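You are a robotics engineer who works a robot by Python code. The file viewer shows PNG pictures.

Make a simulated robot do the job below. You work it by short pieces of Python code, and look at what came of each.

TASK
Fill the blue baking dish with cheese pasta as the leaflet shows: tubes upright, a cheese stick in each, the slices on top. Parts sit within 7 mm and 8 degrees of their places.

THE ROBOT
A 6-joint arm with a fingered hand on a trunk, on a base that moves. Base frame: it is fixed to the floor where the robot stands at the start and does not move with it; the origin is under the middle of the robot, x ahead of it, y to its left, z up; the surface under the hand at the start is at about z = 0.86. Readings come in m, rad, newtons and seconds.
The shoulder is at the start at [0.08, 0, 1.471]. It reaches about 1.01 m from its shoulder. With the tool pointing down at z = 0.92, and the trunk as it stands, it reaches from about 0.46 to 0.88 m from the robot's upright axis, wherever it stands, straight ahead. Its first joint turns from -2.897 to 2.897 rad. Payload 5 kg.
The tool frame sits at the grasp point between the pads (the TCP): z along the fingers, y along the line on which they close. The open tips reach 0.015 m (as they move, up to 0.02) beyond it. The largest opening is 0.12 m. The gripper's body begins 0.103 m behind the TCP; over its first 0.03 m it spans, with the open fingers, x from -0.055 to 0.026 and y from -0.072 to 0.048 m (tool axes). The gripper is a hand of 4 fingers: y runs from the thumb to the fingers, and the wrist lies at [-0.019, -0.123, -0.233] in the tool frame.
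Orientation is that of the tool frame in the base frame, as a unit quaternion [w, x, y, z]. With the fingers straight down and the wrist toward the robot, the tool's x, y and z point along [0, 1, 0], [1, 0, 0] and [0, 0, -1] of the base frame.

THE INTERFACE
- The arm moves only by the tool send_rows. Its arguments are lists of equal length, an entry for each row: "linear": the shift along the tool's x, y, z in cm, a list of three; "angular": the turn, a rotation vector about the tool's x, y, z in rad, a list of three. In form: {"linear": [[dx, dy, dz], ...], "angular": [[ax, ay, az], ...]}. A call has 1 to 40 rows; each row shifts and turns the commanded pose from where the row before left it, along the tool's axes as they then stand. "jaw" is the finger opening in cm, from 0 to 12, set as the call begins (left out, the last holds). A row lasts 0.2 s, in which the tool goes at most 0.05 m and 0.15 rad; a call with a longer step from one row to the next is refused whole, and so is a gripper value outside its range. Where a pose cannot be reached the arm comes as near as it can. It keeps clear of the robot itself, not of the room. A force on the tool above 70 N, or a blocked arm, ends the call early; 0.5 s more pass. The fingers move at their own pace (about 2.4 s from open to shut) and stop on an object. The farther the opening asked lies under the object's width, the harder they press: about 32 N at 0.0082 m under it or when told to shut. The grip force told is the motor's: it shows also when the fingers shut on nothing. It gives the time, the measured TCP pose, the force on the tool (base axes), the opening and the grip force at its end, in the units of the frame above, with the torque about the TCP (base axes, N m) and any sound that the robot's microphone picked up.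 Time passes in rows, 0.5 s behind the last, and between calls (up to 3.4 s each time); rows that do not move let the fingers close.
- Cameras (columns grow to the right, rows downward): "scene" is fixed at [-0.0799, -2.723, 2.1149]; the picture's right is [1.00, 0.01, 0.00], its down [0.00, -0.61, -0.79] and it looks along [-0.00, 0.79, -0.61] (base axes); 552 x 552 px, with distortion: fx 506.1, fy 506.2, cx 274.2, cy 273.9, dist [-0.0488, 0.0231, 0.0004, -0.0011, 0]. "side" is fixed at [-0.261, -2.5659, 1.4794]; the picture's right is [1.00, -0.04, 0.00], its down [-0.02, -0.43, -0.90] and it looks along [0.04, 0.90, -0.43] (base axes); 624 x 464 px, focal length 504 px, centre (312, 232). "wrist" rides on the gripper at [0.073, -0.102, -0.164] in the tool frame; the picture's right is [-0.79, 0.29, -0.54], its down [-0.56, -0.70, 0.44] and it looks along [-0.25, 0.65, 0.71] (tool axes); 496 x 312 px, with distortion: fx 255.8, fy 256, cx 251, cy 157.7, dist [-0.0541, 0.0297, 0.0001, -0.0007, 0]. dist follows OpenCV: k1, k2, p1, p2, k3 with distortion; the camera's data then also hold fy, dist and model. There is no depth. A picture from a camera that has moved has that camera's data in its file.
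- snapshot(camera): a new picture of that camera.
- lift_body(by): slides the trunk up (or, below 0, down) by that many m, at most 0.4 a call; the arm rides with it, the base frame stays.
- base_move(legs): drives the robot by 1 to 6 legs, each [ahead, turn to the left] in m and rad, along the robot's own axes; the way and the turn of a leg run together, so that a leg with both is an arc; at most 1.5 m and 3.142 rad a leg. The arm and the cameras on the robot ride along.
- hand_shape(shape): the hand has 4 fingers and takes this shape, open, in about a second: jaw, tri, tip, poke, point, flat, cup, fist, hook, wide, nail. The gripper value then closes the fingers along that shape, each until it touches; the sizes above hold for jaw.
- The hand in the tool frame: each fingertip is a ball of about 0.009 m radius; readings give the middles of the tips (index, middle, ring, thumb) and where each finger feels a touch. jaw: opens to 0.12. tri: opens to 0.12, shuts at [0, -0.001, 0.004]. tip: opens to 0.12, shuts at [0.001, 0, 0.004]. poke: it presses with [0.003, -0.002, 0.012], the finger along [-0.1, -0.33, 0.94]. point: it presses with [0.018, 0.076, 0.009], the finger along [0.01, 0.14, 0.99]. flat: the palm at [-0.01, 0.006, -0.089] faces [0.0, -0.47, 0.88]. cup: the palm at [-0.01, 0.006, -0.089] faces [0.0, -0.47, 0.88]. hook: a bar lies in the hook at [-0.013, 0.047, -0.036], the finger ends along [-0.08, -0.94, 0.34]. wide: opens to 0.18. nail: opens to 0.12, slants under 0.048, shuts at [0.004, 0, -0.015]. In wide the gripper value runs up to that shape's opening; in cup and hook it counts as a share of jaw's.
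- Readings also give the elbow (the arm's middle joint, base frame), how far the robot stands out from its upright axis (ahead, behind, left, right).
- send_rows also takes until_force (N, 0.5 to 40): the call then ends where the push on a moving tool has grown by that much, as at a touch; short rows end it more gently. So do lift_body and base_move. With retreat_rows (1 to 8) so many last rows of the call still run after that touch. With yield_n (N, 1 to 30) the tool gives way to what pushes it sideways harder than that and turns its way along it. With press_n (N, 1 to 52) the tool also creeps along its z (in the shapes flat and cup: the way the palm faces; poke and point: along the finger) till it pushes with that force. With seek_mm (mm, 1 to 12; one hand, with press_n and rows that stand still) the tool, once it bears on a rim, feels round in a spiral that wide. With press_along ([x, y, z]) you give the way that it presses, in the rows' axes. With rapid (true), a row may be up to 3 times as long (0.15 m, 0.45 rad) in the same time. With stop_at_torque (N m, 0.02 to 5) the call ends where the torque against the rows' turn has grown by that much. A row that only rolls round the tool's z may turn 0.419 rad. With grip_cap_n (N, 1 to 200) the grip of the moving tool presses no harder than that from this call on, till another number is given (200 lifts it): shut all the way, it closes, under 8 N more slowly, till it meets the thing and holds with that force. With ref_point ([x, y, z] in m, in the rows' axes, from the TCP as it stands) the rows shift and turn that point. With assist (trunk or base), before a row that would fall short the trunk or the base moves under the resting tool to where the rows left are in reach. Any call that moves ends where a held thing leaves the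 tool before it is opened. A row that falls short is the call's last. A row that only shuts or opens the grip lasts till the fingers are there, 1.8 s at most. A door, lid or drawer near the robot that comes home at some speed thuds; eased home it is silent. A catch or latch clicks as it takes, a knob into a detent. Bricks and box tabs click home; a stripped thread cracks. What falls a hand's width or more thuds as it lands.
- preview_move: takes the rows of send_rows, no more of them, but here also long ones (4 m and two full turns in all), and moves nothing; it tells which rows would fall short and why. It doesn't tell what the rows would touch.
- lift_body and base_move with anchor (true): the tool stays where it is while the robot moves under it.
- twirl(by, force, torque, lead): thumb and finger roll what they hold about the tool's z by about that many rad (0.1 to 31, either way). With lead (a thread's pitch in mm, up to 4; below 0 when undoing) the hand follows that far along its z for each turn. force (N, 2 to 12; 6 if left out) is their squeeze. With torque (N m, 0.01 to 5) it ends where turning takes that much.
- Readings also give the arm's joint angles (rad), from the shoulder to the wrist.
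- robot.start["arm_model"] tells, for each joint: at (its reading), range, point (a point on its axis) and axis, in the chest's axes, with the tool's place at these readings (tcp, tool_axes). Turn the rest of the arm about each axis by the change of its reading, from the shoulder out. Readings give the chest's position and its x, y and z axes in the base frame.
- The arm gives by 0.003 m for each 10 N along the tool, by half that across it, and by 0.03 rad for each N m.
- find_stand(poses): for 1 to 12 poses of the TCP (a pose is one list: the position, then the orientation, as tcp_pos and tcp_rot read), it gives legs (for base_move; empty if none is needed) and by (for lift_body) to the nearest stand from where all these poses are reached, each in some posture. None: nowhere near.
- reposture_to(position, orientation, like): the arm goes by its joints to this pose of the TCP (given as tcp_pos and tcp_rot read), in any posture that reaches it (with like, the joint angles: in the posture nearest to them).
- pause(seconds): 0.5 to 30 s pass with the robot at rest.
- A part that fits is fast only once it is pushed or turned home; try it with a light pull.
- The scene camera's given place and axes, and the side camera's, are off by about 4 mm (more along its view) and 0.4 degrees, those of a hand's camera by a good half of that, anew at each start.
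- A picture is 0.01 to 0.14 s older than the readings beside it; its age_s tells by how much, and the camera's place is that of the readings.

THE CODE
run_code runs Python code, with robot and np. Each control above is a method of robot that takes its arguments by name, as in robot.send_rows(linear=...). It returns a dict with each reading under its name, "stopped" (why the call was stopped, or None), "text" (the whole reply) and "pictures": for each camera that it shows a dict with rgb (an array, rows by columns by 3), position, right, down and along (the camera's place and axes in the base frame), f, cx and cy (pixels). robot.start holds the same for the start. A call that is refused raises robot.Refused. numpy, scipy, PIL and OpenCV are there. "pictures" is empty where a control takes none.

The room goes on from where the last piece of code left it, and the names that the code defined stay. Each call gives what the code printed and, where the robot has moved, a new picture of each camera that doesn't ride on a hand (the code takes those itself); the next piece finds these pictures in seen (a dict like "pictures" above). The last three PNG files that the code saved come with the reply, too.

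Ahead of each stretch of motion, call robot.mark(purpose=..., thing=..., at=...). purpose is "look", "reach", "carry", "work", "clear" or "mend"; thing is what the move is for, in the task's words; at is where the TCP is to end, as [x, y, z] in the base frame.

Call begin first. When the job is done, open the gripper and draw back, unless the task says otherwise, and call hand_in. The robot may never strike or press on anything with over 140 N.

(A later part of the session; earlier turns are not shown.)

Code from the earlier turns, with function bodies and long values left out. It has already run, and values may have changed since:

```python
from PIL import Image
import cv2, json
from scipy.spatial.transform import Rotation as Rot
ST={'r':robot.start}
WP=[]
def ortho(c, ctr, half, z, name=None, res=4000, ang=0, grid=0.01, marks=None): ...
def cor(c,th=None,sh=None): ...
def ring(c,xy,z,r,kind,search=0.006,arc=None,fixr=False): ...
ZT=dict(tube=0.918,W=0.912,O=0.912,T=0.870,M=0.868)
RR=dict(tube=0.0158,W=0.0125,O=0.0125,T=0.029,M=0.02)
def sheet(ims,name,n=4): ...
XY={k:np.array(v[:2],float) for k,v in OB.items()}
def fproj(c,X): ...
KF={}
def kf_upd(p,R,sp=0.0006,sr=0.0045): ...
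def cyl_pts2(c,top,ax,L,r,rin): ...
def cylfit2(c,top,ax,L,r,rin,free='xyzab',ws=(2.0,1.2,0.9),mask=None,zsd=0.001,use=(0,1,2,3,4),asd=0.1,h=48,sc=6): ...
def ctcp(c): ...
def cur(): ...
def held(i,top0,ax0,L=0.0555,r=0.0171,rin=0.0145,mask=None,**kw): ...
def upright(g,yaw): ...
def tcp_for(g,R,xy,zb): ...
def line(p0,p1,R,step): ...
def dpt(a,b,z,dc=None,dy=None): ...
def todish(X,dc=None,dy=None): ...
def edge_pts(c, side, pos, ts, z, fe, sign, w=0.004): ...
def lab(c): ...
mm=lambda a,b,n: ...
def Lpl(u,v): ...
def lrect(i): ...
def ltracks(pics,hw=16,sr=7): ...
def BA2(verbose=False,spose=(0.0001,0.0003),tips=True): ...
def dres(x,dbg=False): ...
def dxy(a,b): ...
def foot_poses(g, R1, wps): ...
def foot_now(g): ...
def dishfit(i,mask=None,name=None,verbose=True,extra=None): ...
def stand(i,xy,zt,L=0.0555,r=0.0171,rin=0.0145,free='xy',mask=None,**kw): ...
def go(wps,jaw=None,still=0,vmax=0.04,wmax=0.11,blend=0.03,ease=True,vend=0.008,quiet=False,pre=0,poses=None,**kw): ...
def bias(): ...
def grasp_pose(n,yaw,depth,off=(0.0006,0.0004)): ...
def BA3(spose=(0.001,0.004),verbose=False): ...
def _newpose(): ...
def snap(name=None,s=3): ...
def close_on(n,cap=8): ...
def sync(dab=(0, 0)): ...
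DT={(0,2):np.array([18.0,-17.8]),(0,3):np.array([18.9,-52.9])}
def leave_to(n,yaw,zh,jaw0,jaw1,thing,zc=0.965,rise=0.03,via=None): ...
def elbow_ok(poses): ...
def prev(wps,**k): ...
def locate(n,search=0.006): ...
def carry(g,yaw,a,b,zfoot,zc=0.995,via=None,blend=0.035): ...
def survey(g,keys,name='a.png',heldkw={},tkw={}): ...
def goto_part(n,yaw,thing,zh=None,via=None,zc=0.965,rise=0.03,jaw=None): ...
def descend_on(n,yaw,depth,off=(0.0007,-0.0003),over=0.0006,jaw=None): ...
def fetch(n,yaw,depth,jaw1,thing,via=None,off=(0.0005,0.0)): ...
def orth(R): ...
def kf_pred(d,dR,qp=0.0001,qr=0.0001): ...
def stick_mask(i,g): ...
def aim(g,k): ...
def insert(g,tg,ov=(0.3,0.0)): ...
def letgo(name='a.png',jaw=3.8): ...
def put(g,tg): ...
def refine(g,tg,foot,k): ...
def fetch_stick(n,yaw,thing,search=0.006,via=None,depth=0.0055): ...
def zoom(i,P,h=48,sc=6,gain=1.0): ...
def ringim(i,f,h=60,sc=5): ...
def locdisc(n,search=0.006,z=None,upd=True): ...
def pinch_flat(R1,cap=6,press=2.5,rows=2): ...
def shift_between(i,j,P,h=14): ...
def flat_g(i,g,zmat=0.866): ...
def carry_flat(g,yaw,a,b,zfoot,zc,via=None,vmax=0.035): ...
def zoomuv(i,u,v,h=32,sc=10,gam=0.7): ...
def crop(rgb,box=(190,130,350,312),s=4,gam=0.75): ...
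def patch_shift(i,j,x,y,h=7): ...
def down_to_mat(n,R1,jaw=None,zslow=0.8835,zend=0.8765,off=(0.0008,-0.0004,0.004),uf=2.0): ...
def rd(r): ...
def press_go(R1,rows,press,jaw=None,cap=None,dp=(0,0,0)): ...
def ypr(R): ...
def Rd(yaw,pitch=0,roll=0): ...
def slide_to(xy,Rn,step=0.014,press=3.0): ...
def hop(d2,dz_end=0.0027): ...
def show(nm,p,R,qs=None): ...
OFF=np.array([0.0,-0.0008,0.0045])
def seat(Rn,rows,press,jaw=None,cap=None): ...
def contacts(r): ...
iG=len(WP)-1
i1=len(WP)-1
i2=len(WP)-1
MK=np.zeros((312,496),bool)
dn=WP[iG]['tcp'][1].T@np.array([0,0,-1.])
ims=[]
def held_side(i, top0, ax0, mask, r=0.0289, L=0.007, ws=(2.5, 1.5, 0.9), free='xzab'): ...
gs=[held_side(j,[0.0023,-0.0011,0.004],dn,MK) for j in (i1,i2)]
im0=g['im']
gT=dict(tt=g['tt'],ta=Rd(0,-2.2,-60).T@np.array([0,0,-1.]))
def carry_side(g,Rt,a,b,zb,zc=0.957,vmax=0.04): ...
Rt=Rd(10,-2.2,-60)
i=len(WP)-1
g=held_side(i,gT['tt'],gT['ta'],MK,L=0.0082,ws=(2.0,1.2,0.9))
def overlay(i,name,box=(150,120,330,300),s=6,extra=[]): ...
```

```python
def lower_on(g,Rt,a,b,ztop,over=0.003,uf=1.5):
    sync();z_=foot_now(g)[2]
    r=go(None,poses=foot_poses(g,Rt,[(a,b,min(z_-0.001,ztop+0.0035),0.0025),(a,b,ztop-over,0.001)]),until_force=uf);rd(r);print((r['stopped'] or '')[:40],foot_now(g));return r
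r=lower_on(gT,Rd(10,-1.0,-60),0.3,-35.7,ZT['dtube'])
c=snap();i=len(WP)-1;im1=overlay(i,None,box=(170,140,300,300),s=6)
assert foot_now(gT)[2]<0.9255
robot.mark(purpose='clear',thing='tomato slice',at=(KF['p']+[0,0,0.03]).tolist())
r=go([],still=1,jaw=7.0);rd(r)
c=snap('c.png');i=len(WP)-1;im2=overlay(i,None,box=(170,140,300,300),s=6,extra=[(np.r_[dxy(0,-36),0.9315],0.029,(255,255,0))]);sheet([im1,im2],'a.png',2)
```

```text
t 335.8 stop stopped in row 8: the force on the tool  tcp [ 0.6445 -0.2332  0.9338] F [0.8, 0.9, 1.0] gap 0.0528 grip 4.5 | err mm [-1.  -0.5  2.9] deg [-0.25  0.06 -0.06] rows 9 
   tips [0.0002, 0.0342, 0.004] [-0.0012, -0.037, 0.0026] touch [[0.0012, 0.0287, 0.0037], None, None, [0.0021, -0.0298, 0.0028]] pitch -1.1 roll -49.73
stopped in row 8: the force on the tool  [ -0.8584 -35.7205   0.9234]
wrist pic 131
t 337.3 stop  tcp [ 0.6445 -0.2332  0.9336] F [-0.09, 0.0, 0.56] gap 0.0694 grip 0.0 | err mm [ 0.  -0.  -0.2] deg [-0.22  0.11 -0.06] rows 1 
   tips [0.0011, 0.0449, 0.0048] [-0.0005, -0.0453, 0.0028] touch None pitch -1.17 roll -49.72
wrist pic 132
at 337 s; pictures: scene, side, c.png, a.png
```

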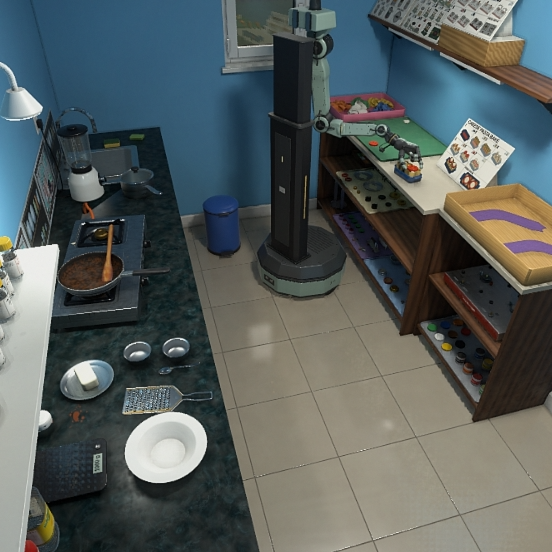

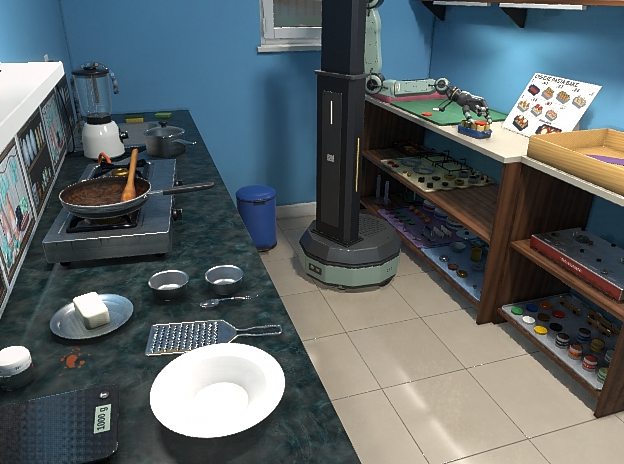

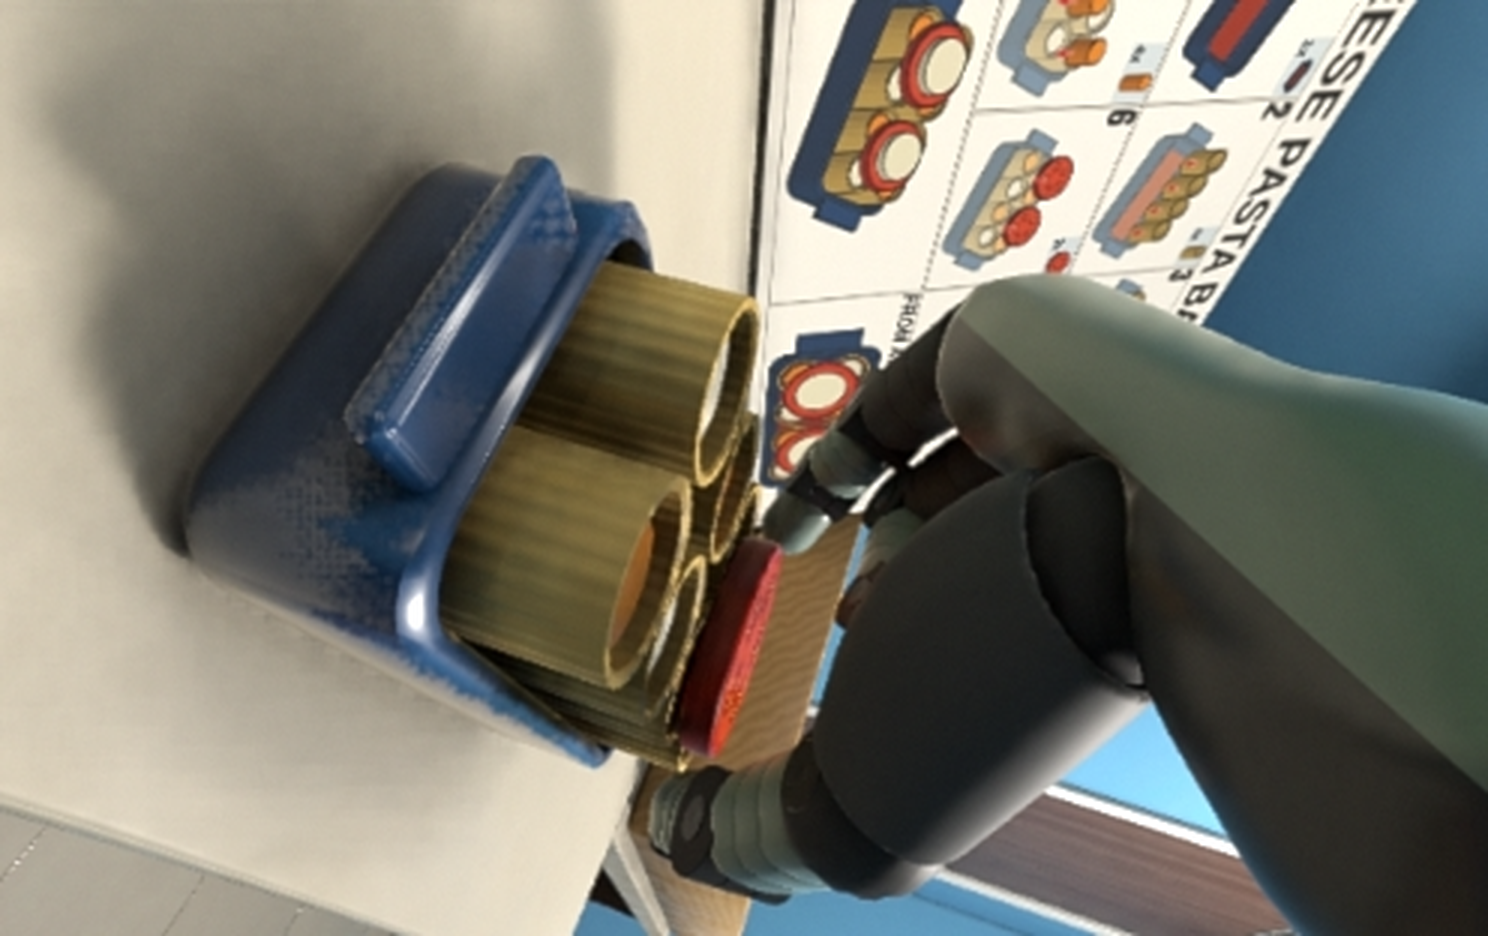

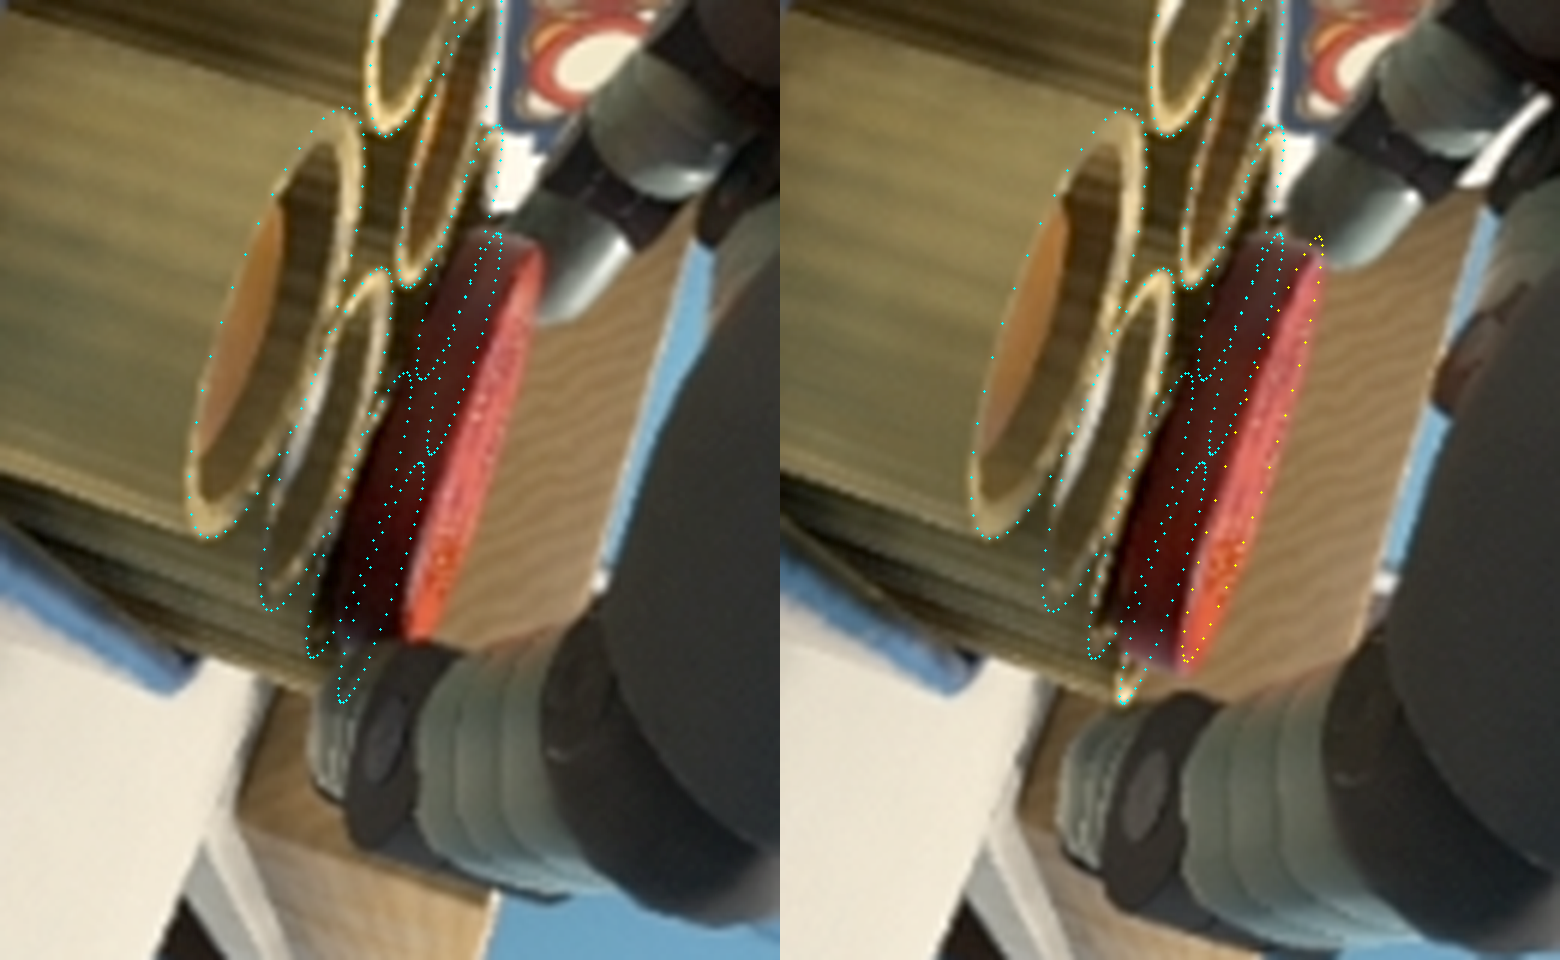

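```python
for j in (60,61,62,18):
    f=ring(cor(WP[j]),XY['T2'],0.8738,RR['T'],'T');print(j,f['c'],round(f['r'],4),f['n'])
ortho(cor(WP[61]),XY['T2'],(0.1,0.1),0.876,'a.png',ang=15.3,res=4000,marks=[(*XY['T2'],0.029)])
Ra=Rd(-12,0.3,-60);tg_=np.r_[XY['T2']-(Ra@OFF)[:2],0.892]
p_,R_=KF['p'].copy(),KF['R'].copy()
wps=[(p_+[0,0,0.026],R_),(np.r_[0.55,0.07,0.955],Rd(-3,0,-60)),(np.r_[tg_[:2],0.925],Ra),(tg_,Ra)]
prev(wps,blend=0.02);show('T2',np.r_[tg_[:2],0.874],Ra)
cam=np.r_[tg_[:2],0.875]+Ra@np.array([0.073,-0.102,-0.164]);print(cam,cam[:2]@[0.9646,0.2639],XY['T2']@[0.9646,0.2639])
```

```text
60 [0.5094 0.2297 0.8738] 0.0288 60
61 [0.51   0.2286 0.8738] 0.0289 59
62 [0.51   0.2286 0.8738] 0.0289 60
18 [0.5109 0.2283 0.8738] 0.0288 60
preview 17 every row is in reach elbow 0.062 ik 0.0
T2 q [-0.18  0.23  0.    1.23 -1.1  -1.88  0.61] e 0.0 elbow ahead 0.207 elbow [0.22 0.18 1.08] wrist [0.43 0.45 1.01]
[0.4491 0.428  0.8932] 0.5461592070646809 0.5525118410105727
at 337 s; pictures: scene, side, a.png
```

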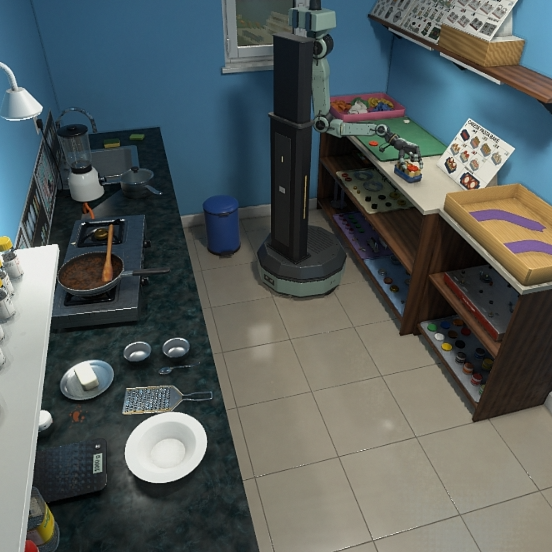

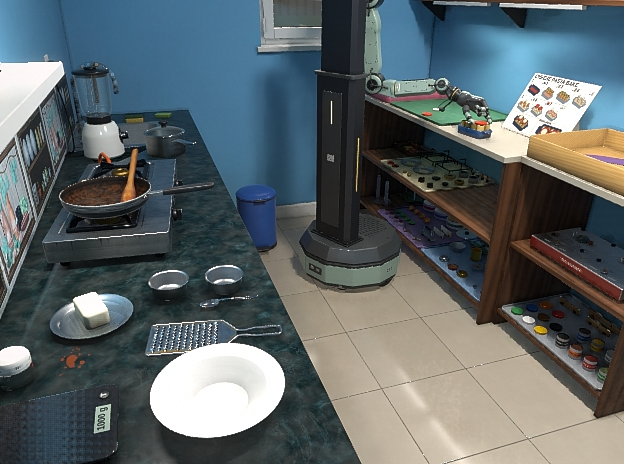

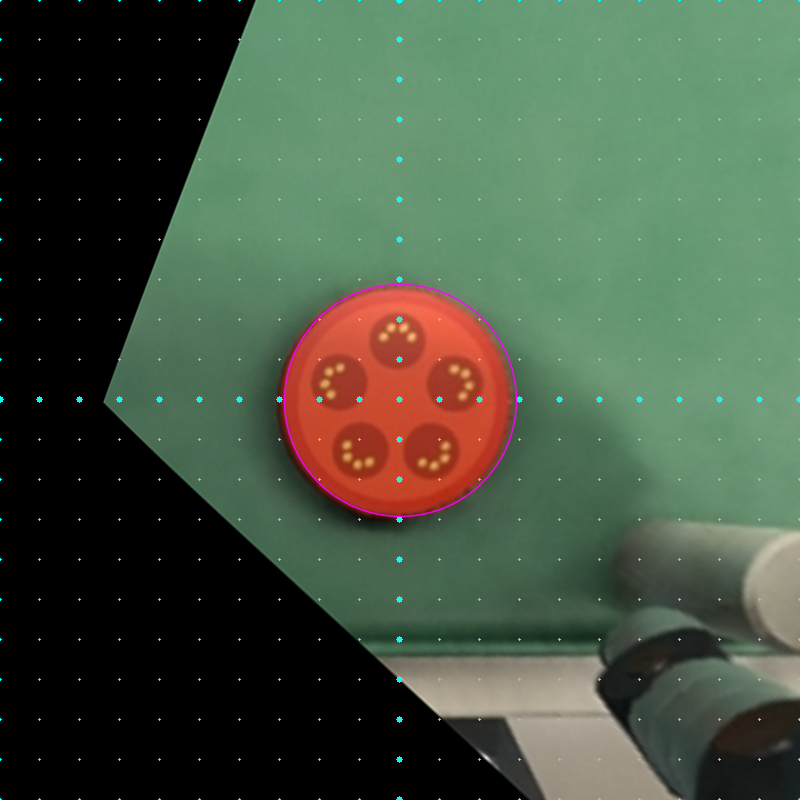

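```python
XY['T2']=np.array([0.5101,0.2287]);ZT['T']=0.8738
Ra=Rd(-12,-0.4,-60);tg_=np.r_[XY['T2']-(Ra@OFF)[:2],0.893]
wps=[(p_+[0,0,0.026],R_),(np.r_[0.55,0.07,0.955],Rd(-3,0,-60)),(np.r_[tg_[:2],0.925],Ra),(tg_,Ra)]
assert prev(wps,blend=0.02)
robot.mark(purpose='reach',thing='tomato slice',at=[*tg_[:2],0.876])
r=go(wps,blend=0.02,still=1);assert not r['stopped'] and 'out of reach' not in r['text']
c=snap('c.png');i=len(WP)-1
g_=stand(i,XY['T2'],0.8738,L=0.008,r=0.0289,rin=0,free='xyz',ws=(2.5,1.5,1.0),zsd=0.002);print(g_['top'],g_['n'],g_['rms']);sheet([g_['im']],'a.png',1)
assert np.linalg.norm(g_['top'][:2]-XY['T2'])<0.005
r=down_to_mat('T2',Ra,zslow=0.881,zend=0.8735,off=OFF,uf=2.0);contacts(r);print(r['wrist_torque'])
c=snap('c.png')
```

```text
preview 17 every row is in reach elbow 0.062 ik 0.0
t 341.4 stop  tcp [0.5119 0.2331 0.8937] F [-0.9, -0.2, 0.8] gap 0.0693 grip 0.0 | err mm [0.2 0.8 0.7] deg [ 0.02 -0.06  0.22] rows 18 
wrist pic 133
[0.509  0.2286 0.8745] [16, 16, 24, 20, 20] 0.14945909069222935
t 343.5 stop stopped in row 8: the force on the tool  tcp [0.5127 0.2317 0.877 ] F [0.3, -0.4, 1.1] gap 0.0683 grip 0.2 | err mm [ 1.  -0.6  2.9] deg [-0.04 -0.13  0.17] rows 9 
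stopped in row 8: the force on tips [-0.0008, 0.0441, 0.0038] [-0.0005, -0.0453, 0.0028] touch [None, None, None, [0.0057, -0.0474, 0.0117]]
   contact below centre mm 9.8 along y -2.1 centre z 0.8763
[0.02, -0.01, -0.02]
wrist pic 134
at 343 s; pictures: scene, side, a.png, c.png
```

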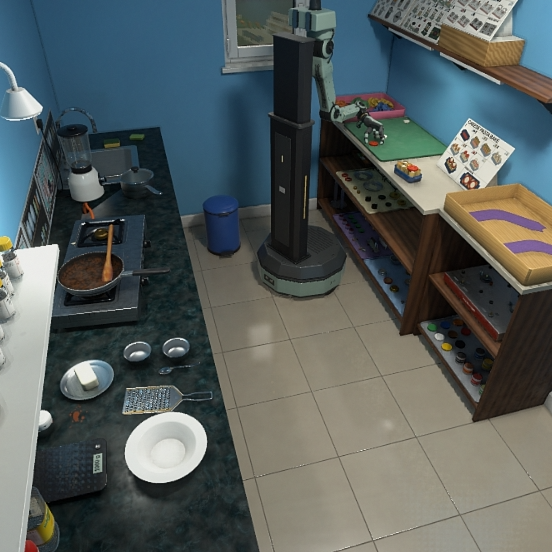

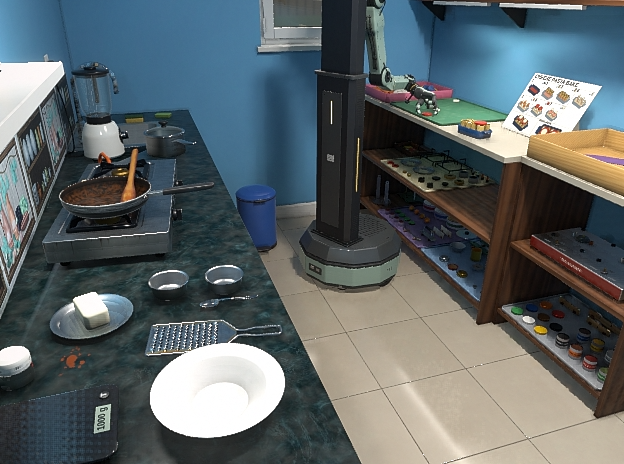

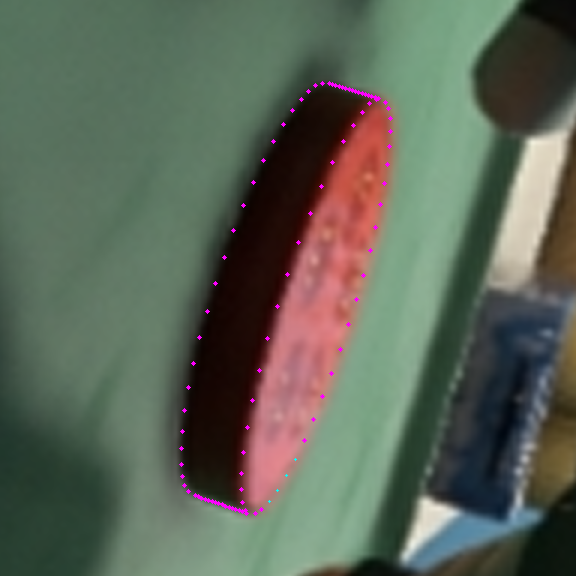

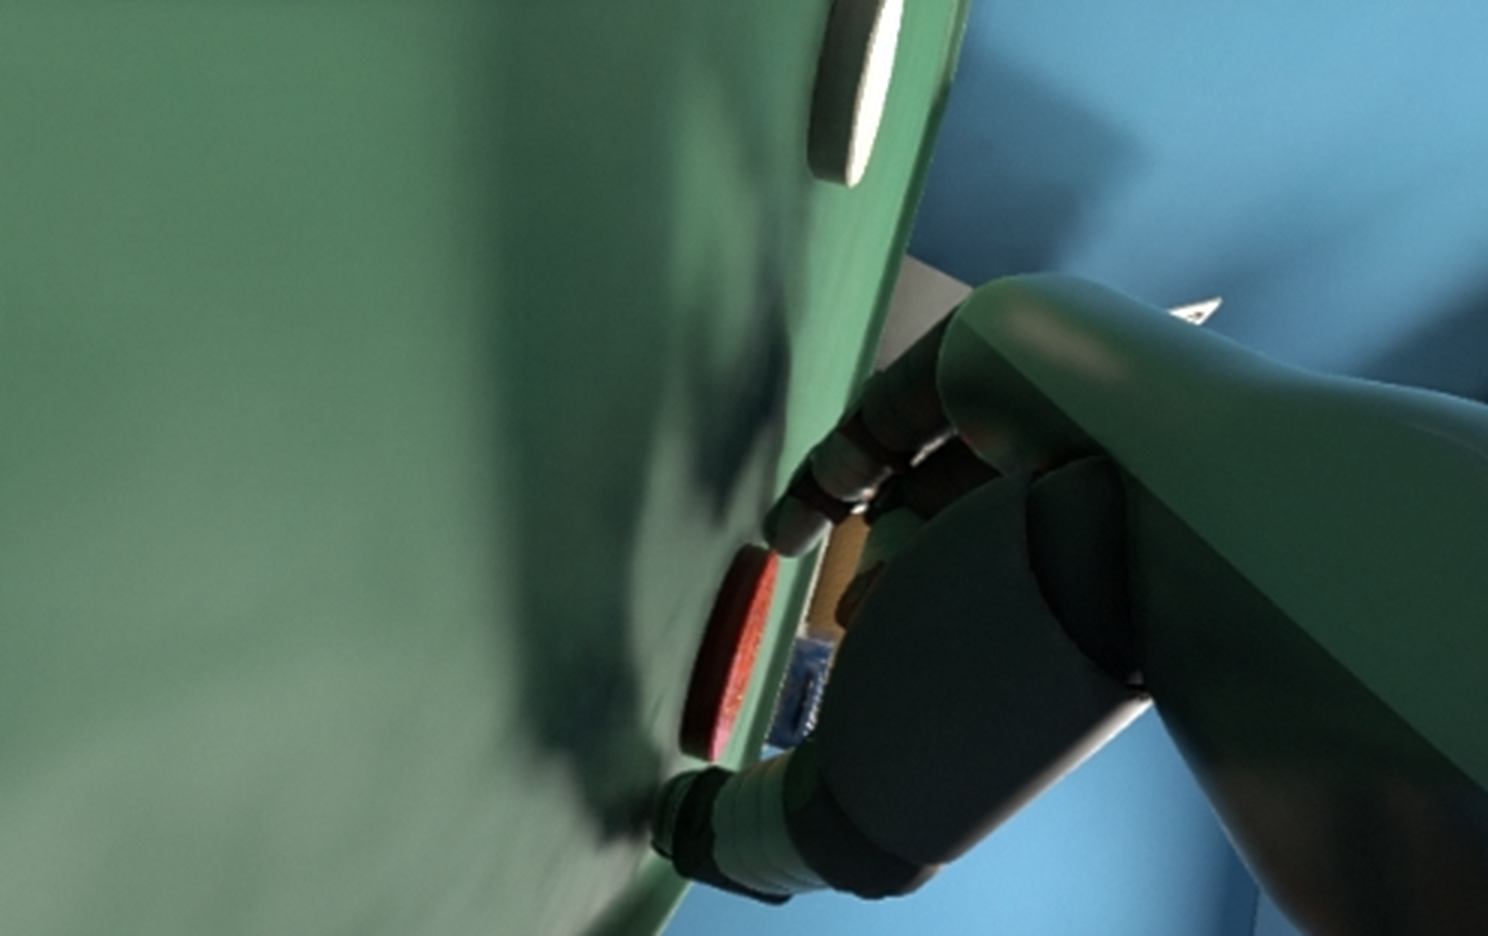

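```python
r=seat(Rd(-12,0.9,-60),7,7,jaw=0,cap=4.5);contacts(r)
c=snap('c.png');iG=len(WP)-1
g=held_side(iG,[0.001,-0.0012,0.003],cur()[1].T@np.array([0,0,-1.]),MK,L=0.0082,ws=(2.5,1.5,0.9));sheet([g['im']],'a.png',1)
```

```text
t 345.4 stop  tcp [0.5127 0.2326 0.8744] F [0.29, 0.09, 6.37] gap 0.0515 grip 4.2 | err mm [ 0.   0.9 -2.6] deg [-0.41  0.02 -0.24] rows 7 
   tips [-0.0007, 0.0349, 0.0046] [-0.0036, -0.0382, 0.0028] touch [[0.0011, 0.0337, 0.0106], None, None, [0.0003, -0.0352, 0.0076]] pitch 0.97 roll -49.81
   thumb N 1.9 index N 4.5 torque [-0.11, -0.08, -0.02]
   contact below centre mm 4.5 along y -1.2 centre z 0.8733
   contact below centre mm 5.7 along y 3.0 centre z 0.8755
wrist pic 135
135 left,back,up mm [-4.2  1.2 -2.1] axis deg [4. 2.] [11, 0, 18, 18, 14] 0.17 tool [-0.2 -1.2  4.7]
at 345 s; pictures: scene, side, c.png, a.png
```

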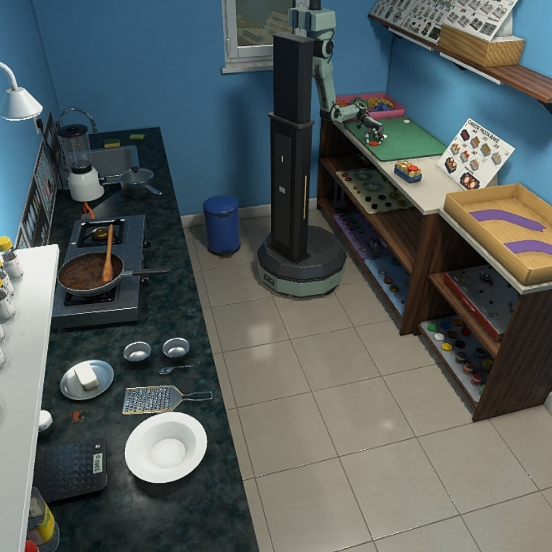

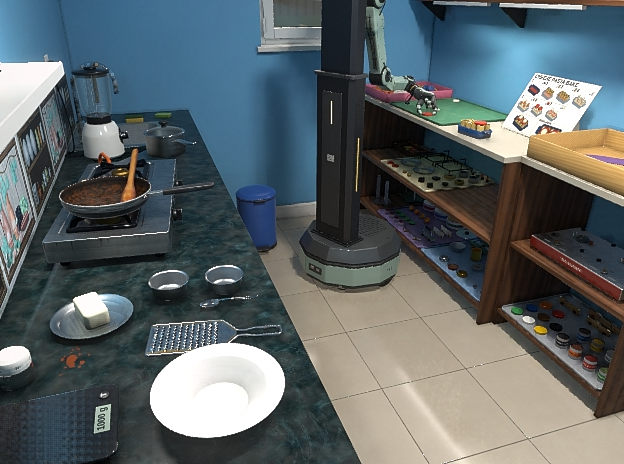

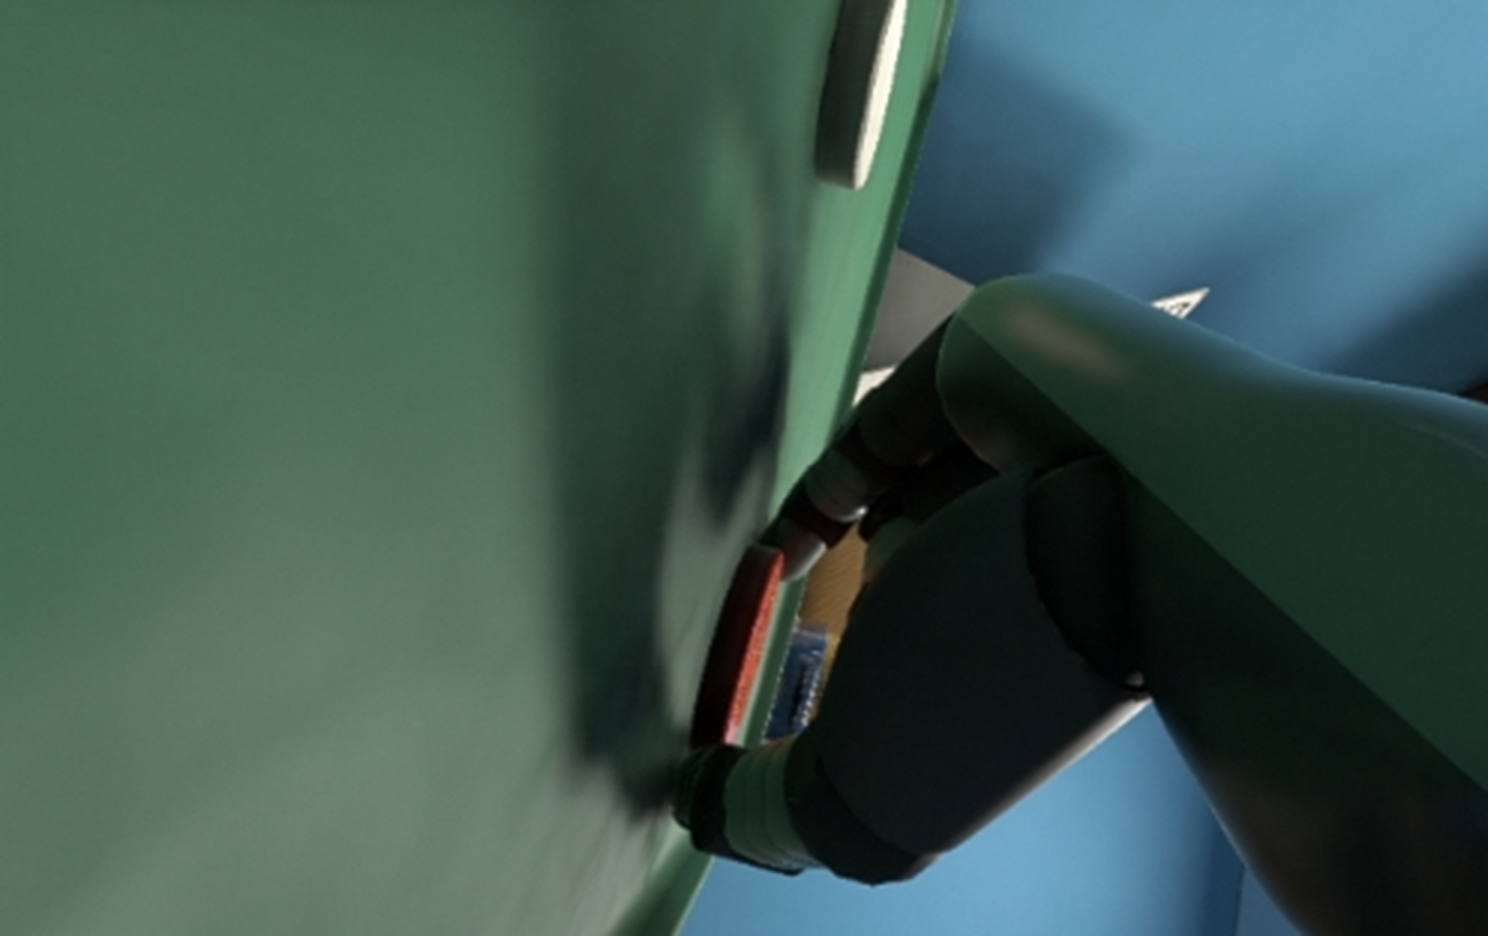

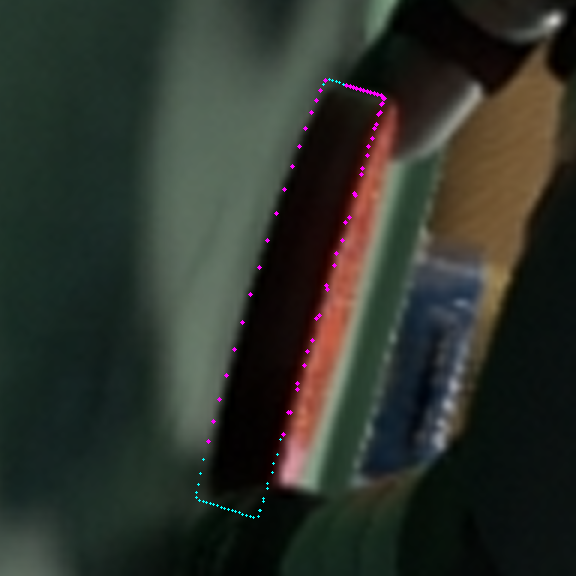

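```python
robot.mark(purpose='carry',thing='tomato slice',at=[*dxy(0,36),0.934])
p_,R_=KF['p'].copy(),KF['R'].copy();Rl=Rd(-12,-0.3,-60)
r=go(None,poses=[(p_+[0,0,0.004],Rl),(p_+[0,0,0.009],Rl),(p_+[0,0,0.013],Rl)]);rd(r);contacts(r);assert not r['stopped']
c=snap();i1=len(WP)-1;dn=cur()[1].T@np.array([0,0,-1.])
ht=(np.array(r['touch'][3])-r['fingertips'][3])@dn;hi=(np.array(r['touch'][0])-r['fingertips'][0])@dn
yc=0.5*(r['touch'][0][1]+r['touch'][3][1])
g=held_side(i1,[0.0005,yc,0.0040],Rd(0,-2.0,-60).T@np.array([0,0,-1.]),MK,L=0.0082,ws=(1.8,1.2,0.9));im0=g['im'];sheet([im0],'a.png',1)
assert ht<0.003 and hi<0.002 and r['grip_force']>3.5
gT=dict(tt=g['tt'],ta=Rd(0,-1.3,-60).T@np.array([0,0,-1.]));gT['tb']=gT['tt']+0.008*gT['ta']
r=carry_side(gT,Rd(5,-1.3,-60),0.3,35.8,0.9325)
c=snap('c.png');i=len(WP)-1;g=held_side(i,gT['tt'],gT['ta'],MK,L=0.0082,ws=(2.0,1.2,0.9));print(foot_now(gT))
overlay(i,'b.png',box=(170,120,320,310));sheet([im0,g['im']],'a.png',2)
```

```text
t 346.3 stop  tcp [0.5129 0.2328 0.8857] F [-0.2, -0.2, 0.5] gap 0.0516 grip 4.3 | err mm [ 0.1  1.1 -0.8] deg [-0.15 -0.23 -0.23] rows 3 
   tips [-0.0003, 0.0339, 0.0051] [-0.0005, -0.0382, 0.0034] touch [[-0.0012, 0.0272, 0.0047], None, None, [0.0001, -0.0299, 0.0038]] pitch -0.04 roll -49.67
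   contact below centre mm -1.0 along y -6.7 centre z 0.8834
   contact below centre mm 0.7 along y 8.3 centre z 0.8844
wrist pic 136
136 left,back,up mm [-4.4  1.4 -1. ] axis deg [-0.3 -1. ] [15, 0, 12, 18, 4] 0.1 tool [-1.4 -1.4  4.3]
preview 15 every row is in reach elbow 0.068 ik 0.0
t 350.0 stop  tcp [ 0.6165 -0.1646  0.9427] F [0.6, -0.8, -0.2] gap 0.0516 grip 4.3 | err mm [ 0.9 -0.3  1.3] deg [ 0.04 -0.08 -0.16] rows 16 
   tips [-0.0003, 0.0339, 0.0051] [-0.0017, -0.038, 0.0033] touch [[-0.0014, 0.0276, 0.0047], None, None, [0.0012, -0.0298, 0.0043]] pitch -1.22 roll -49.59
   contact below centre mm -1.3 along y -6.3 centre z 0.9397
   contact below centre mm 3.2 along y 8.2 centre z 0.9434
None
wrist pic 137
137 left,back,up mm [-4.2  1.4 -1.4] axis deg [-0.2 -1.2] [14, 0, 17, 19, 8] 0.13 tool [-0.9 -1.4  4.3]
[ 1.0017 35.1473  0.9338]
at 350 s; pictures: scene, side, c.png, b.png, a.png
```

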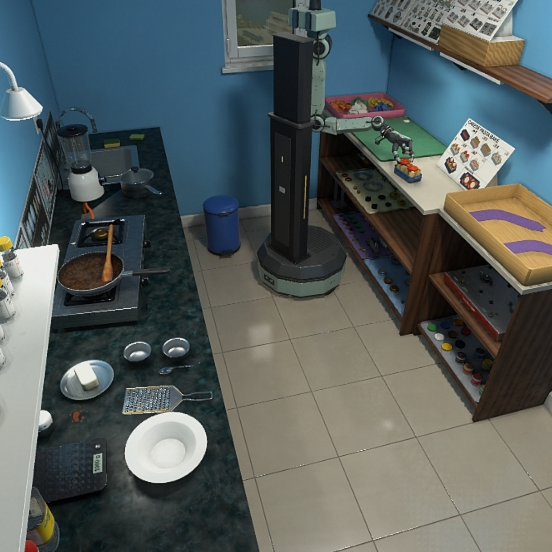

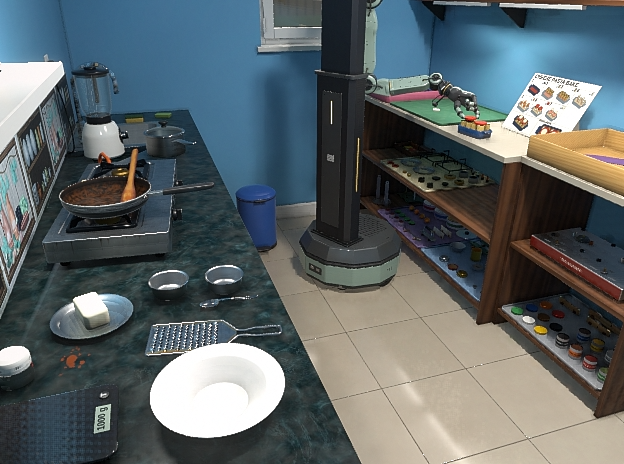

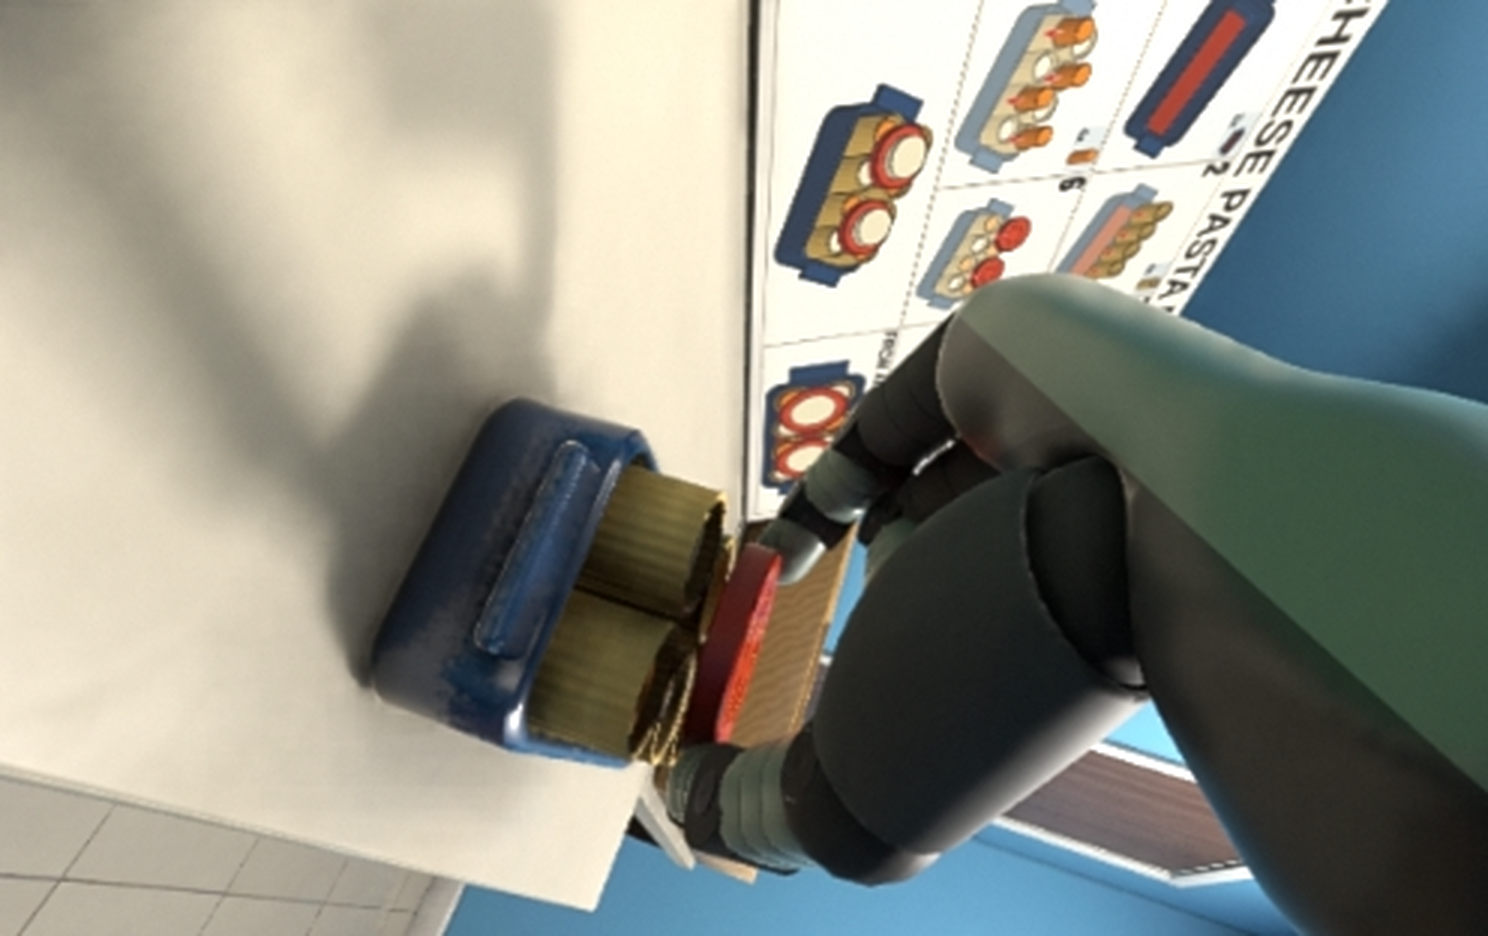

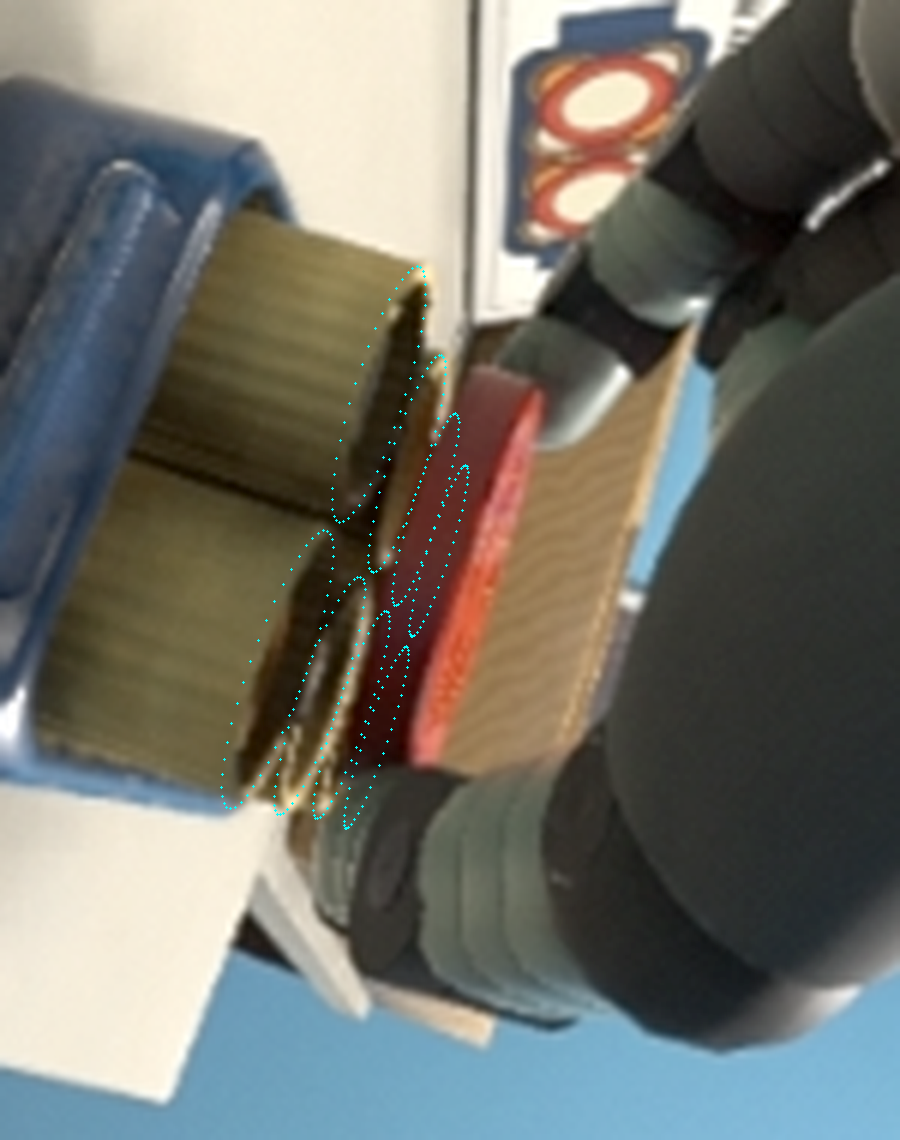

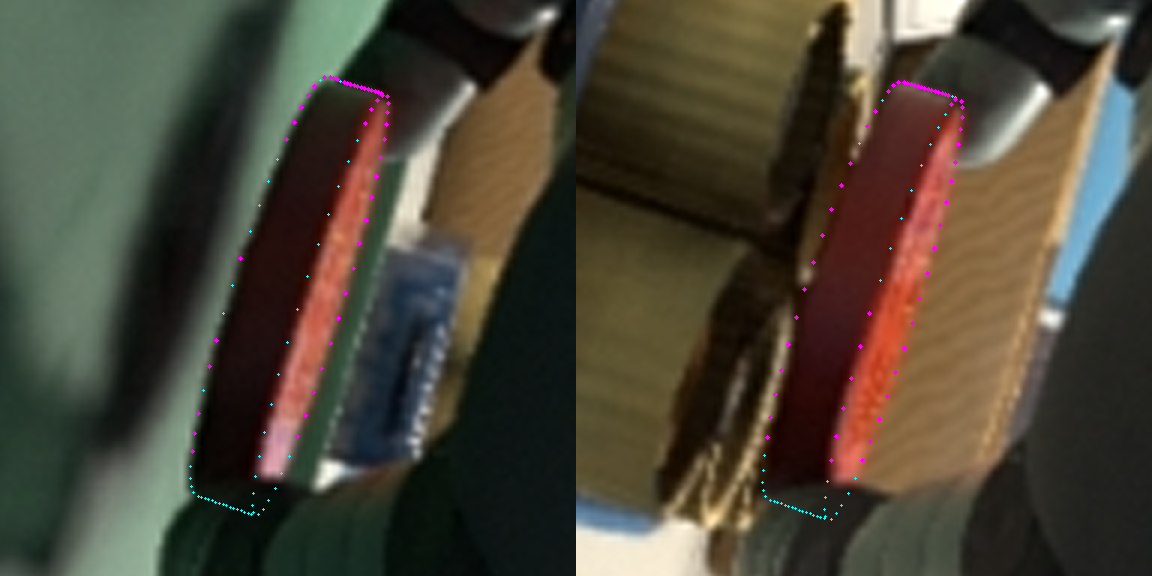

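```python
gT['tt']=g['tt'];gT['tb']=gT['tt']+0.008*gT['ta']
r=lower_on(gT,Rd(5,-1.2,-60),0.8,35.8,ZT['dtube'])
c=snap();i=len(WP)-1;im1=overlay(i,None,box=(170,140,300,300),s=6)
assert foot_now(gT)[2]<0.926
robot.mark(purpose='clear',thing='tomato slice',at=(KF['p']+[0,0,0.03]).tolist())
r=go([],still=1,jaw=6.8);rd(r)
c=snap('c.png');i=len(WP)-1;im2=overlay(i,None,box=(170,140,300,300),s=6,extra=[(np.r_[dxy(0,36),0.9315],0.029,(255,255,0))]);sheet([im1,im2],'a.png',2)
```

```text
t 351.8 stop stopped in row 7: the force on the tool  tcp [ 0.6151 -0.1649  0.9343] F [0.6, -0.6, 1.1] gap 0.0516 grip 4.4 | err mm [-1.  -0.7  4.5] deg [ 0.01 -0.01 -0.2 ] rows 10 
   tips [-0.0013, 0.0339, 0.0047] [-0.0017, -0.038, 0.0033] touch [[0.0, 0.0281, 0.0059], None, None, [0.0007, -0.0299, 0.0035]] pitch -1.19 roll -49.6
stopped in row 7: the force on the tool  [-0.3544 35.6158  0.925 ]
wrist pic 138
t 353.4 stop  tcp [ 0.6151 -0.1649  0.9341] F [-0.26, 0.16, 0.5] gap 0.069 grip 0.0 | err mm [-0.  -0.  -0.2] deg [ 0.02  0.07 -0.18] rows 1 
   tips [0.001, 0.0434, 0.0047] [-0.0002, -0.0449, 0.0038] touch None pitch -1.27 roll -49.6
wrist pic 139
at 353 s; pictures: scene, side, c.png, a.png
```

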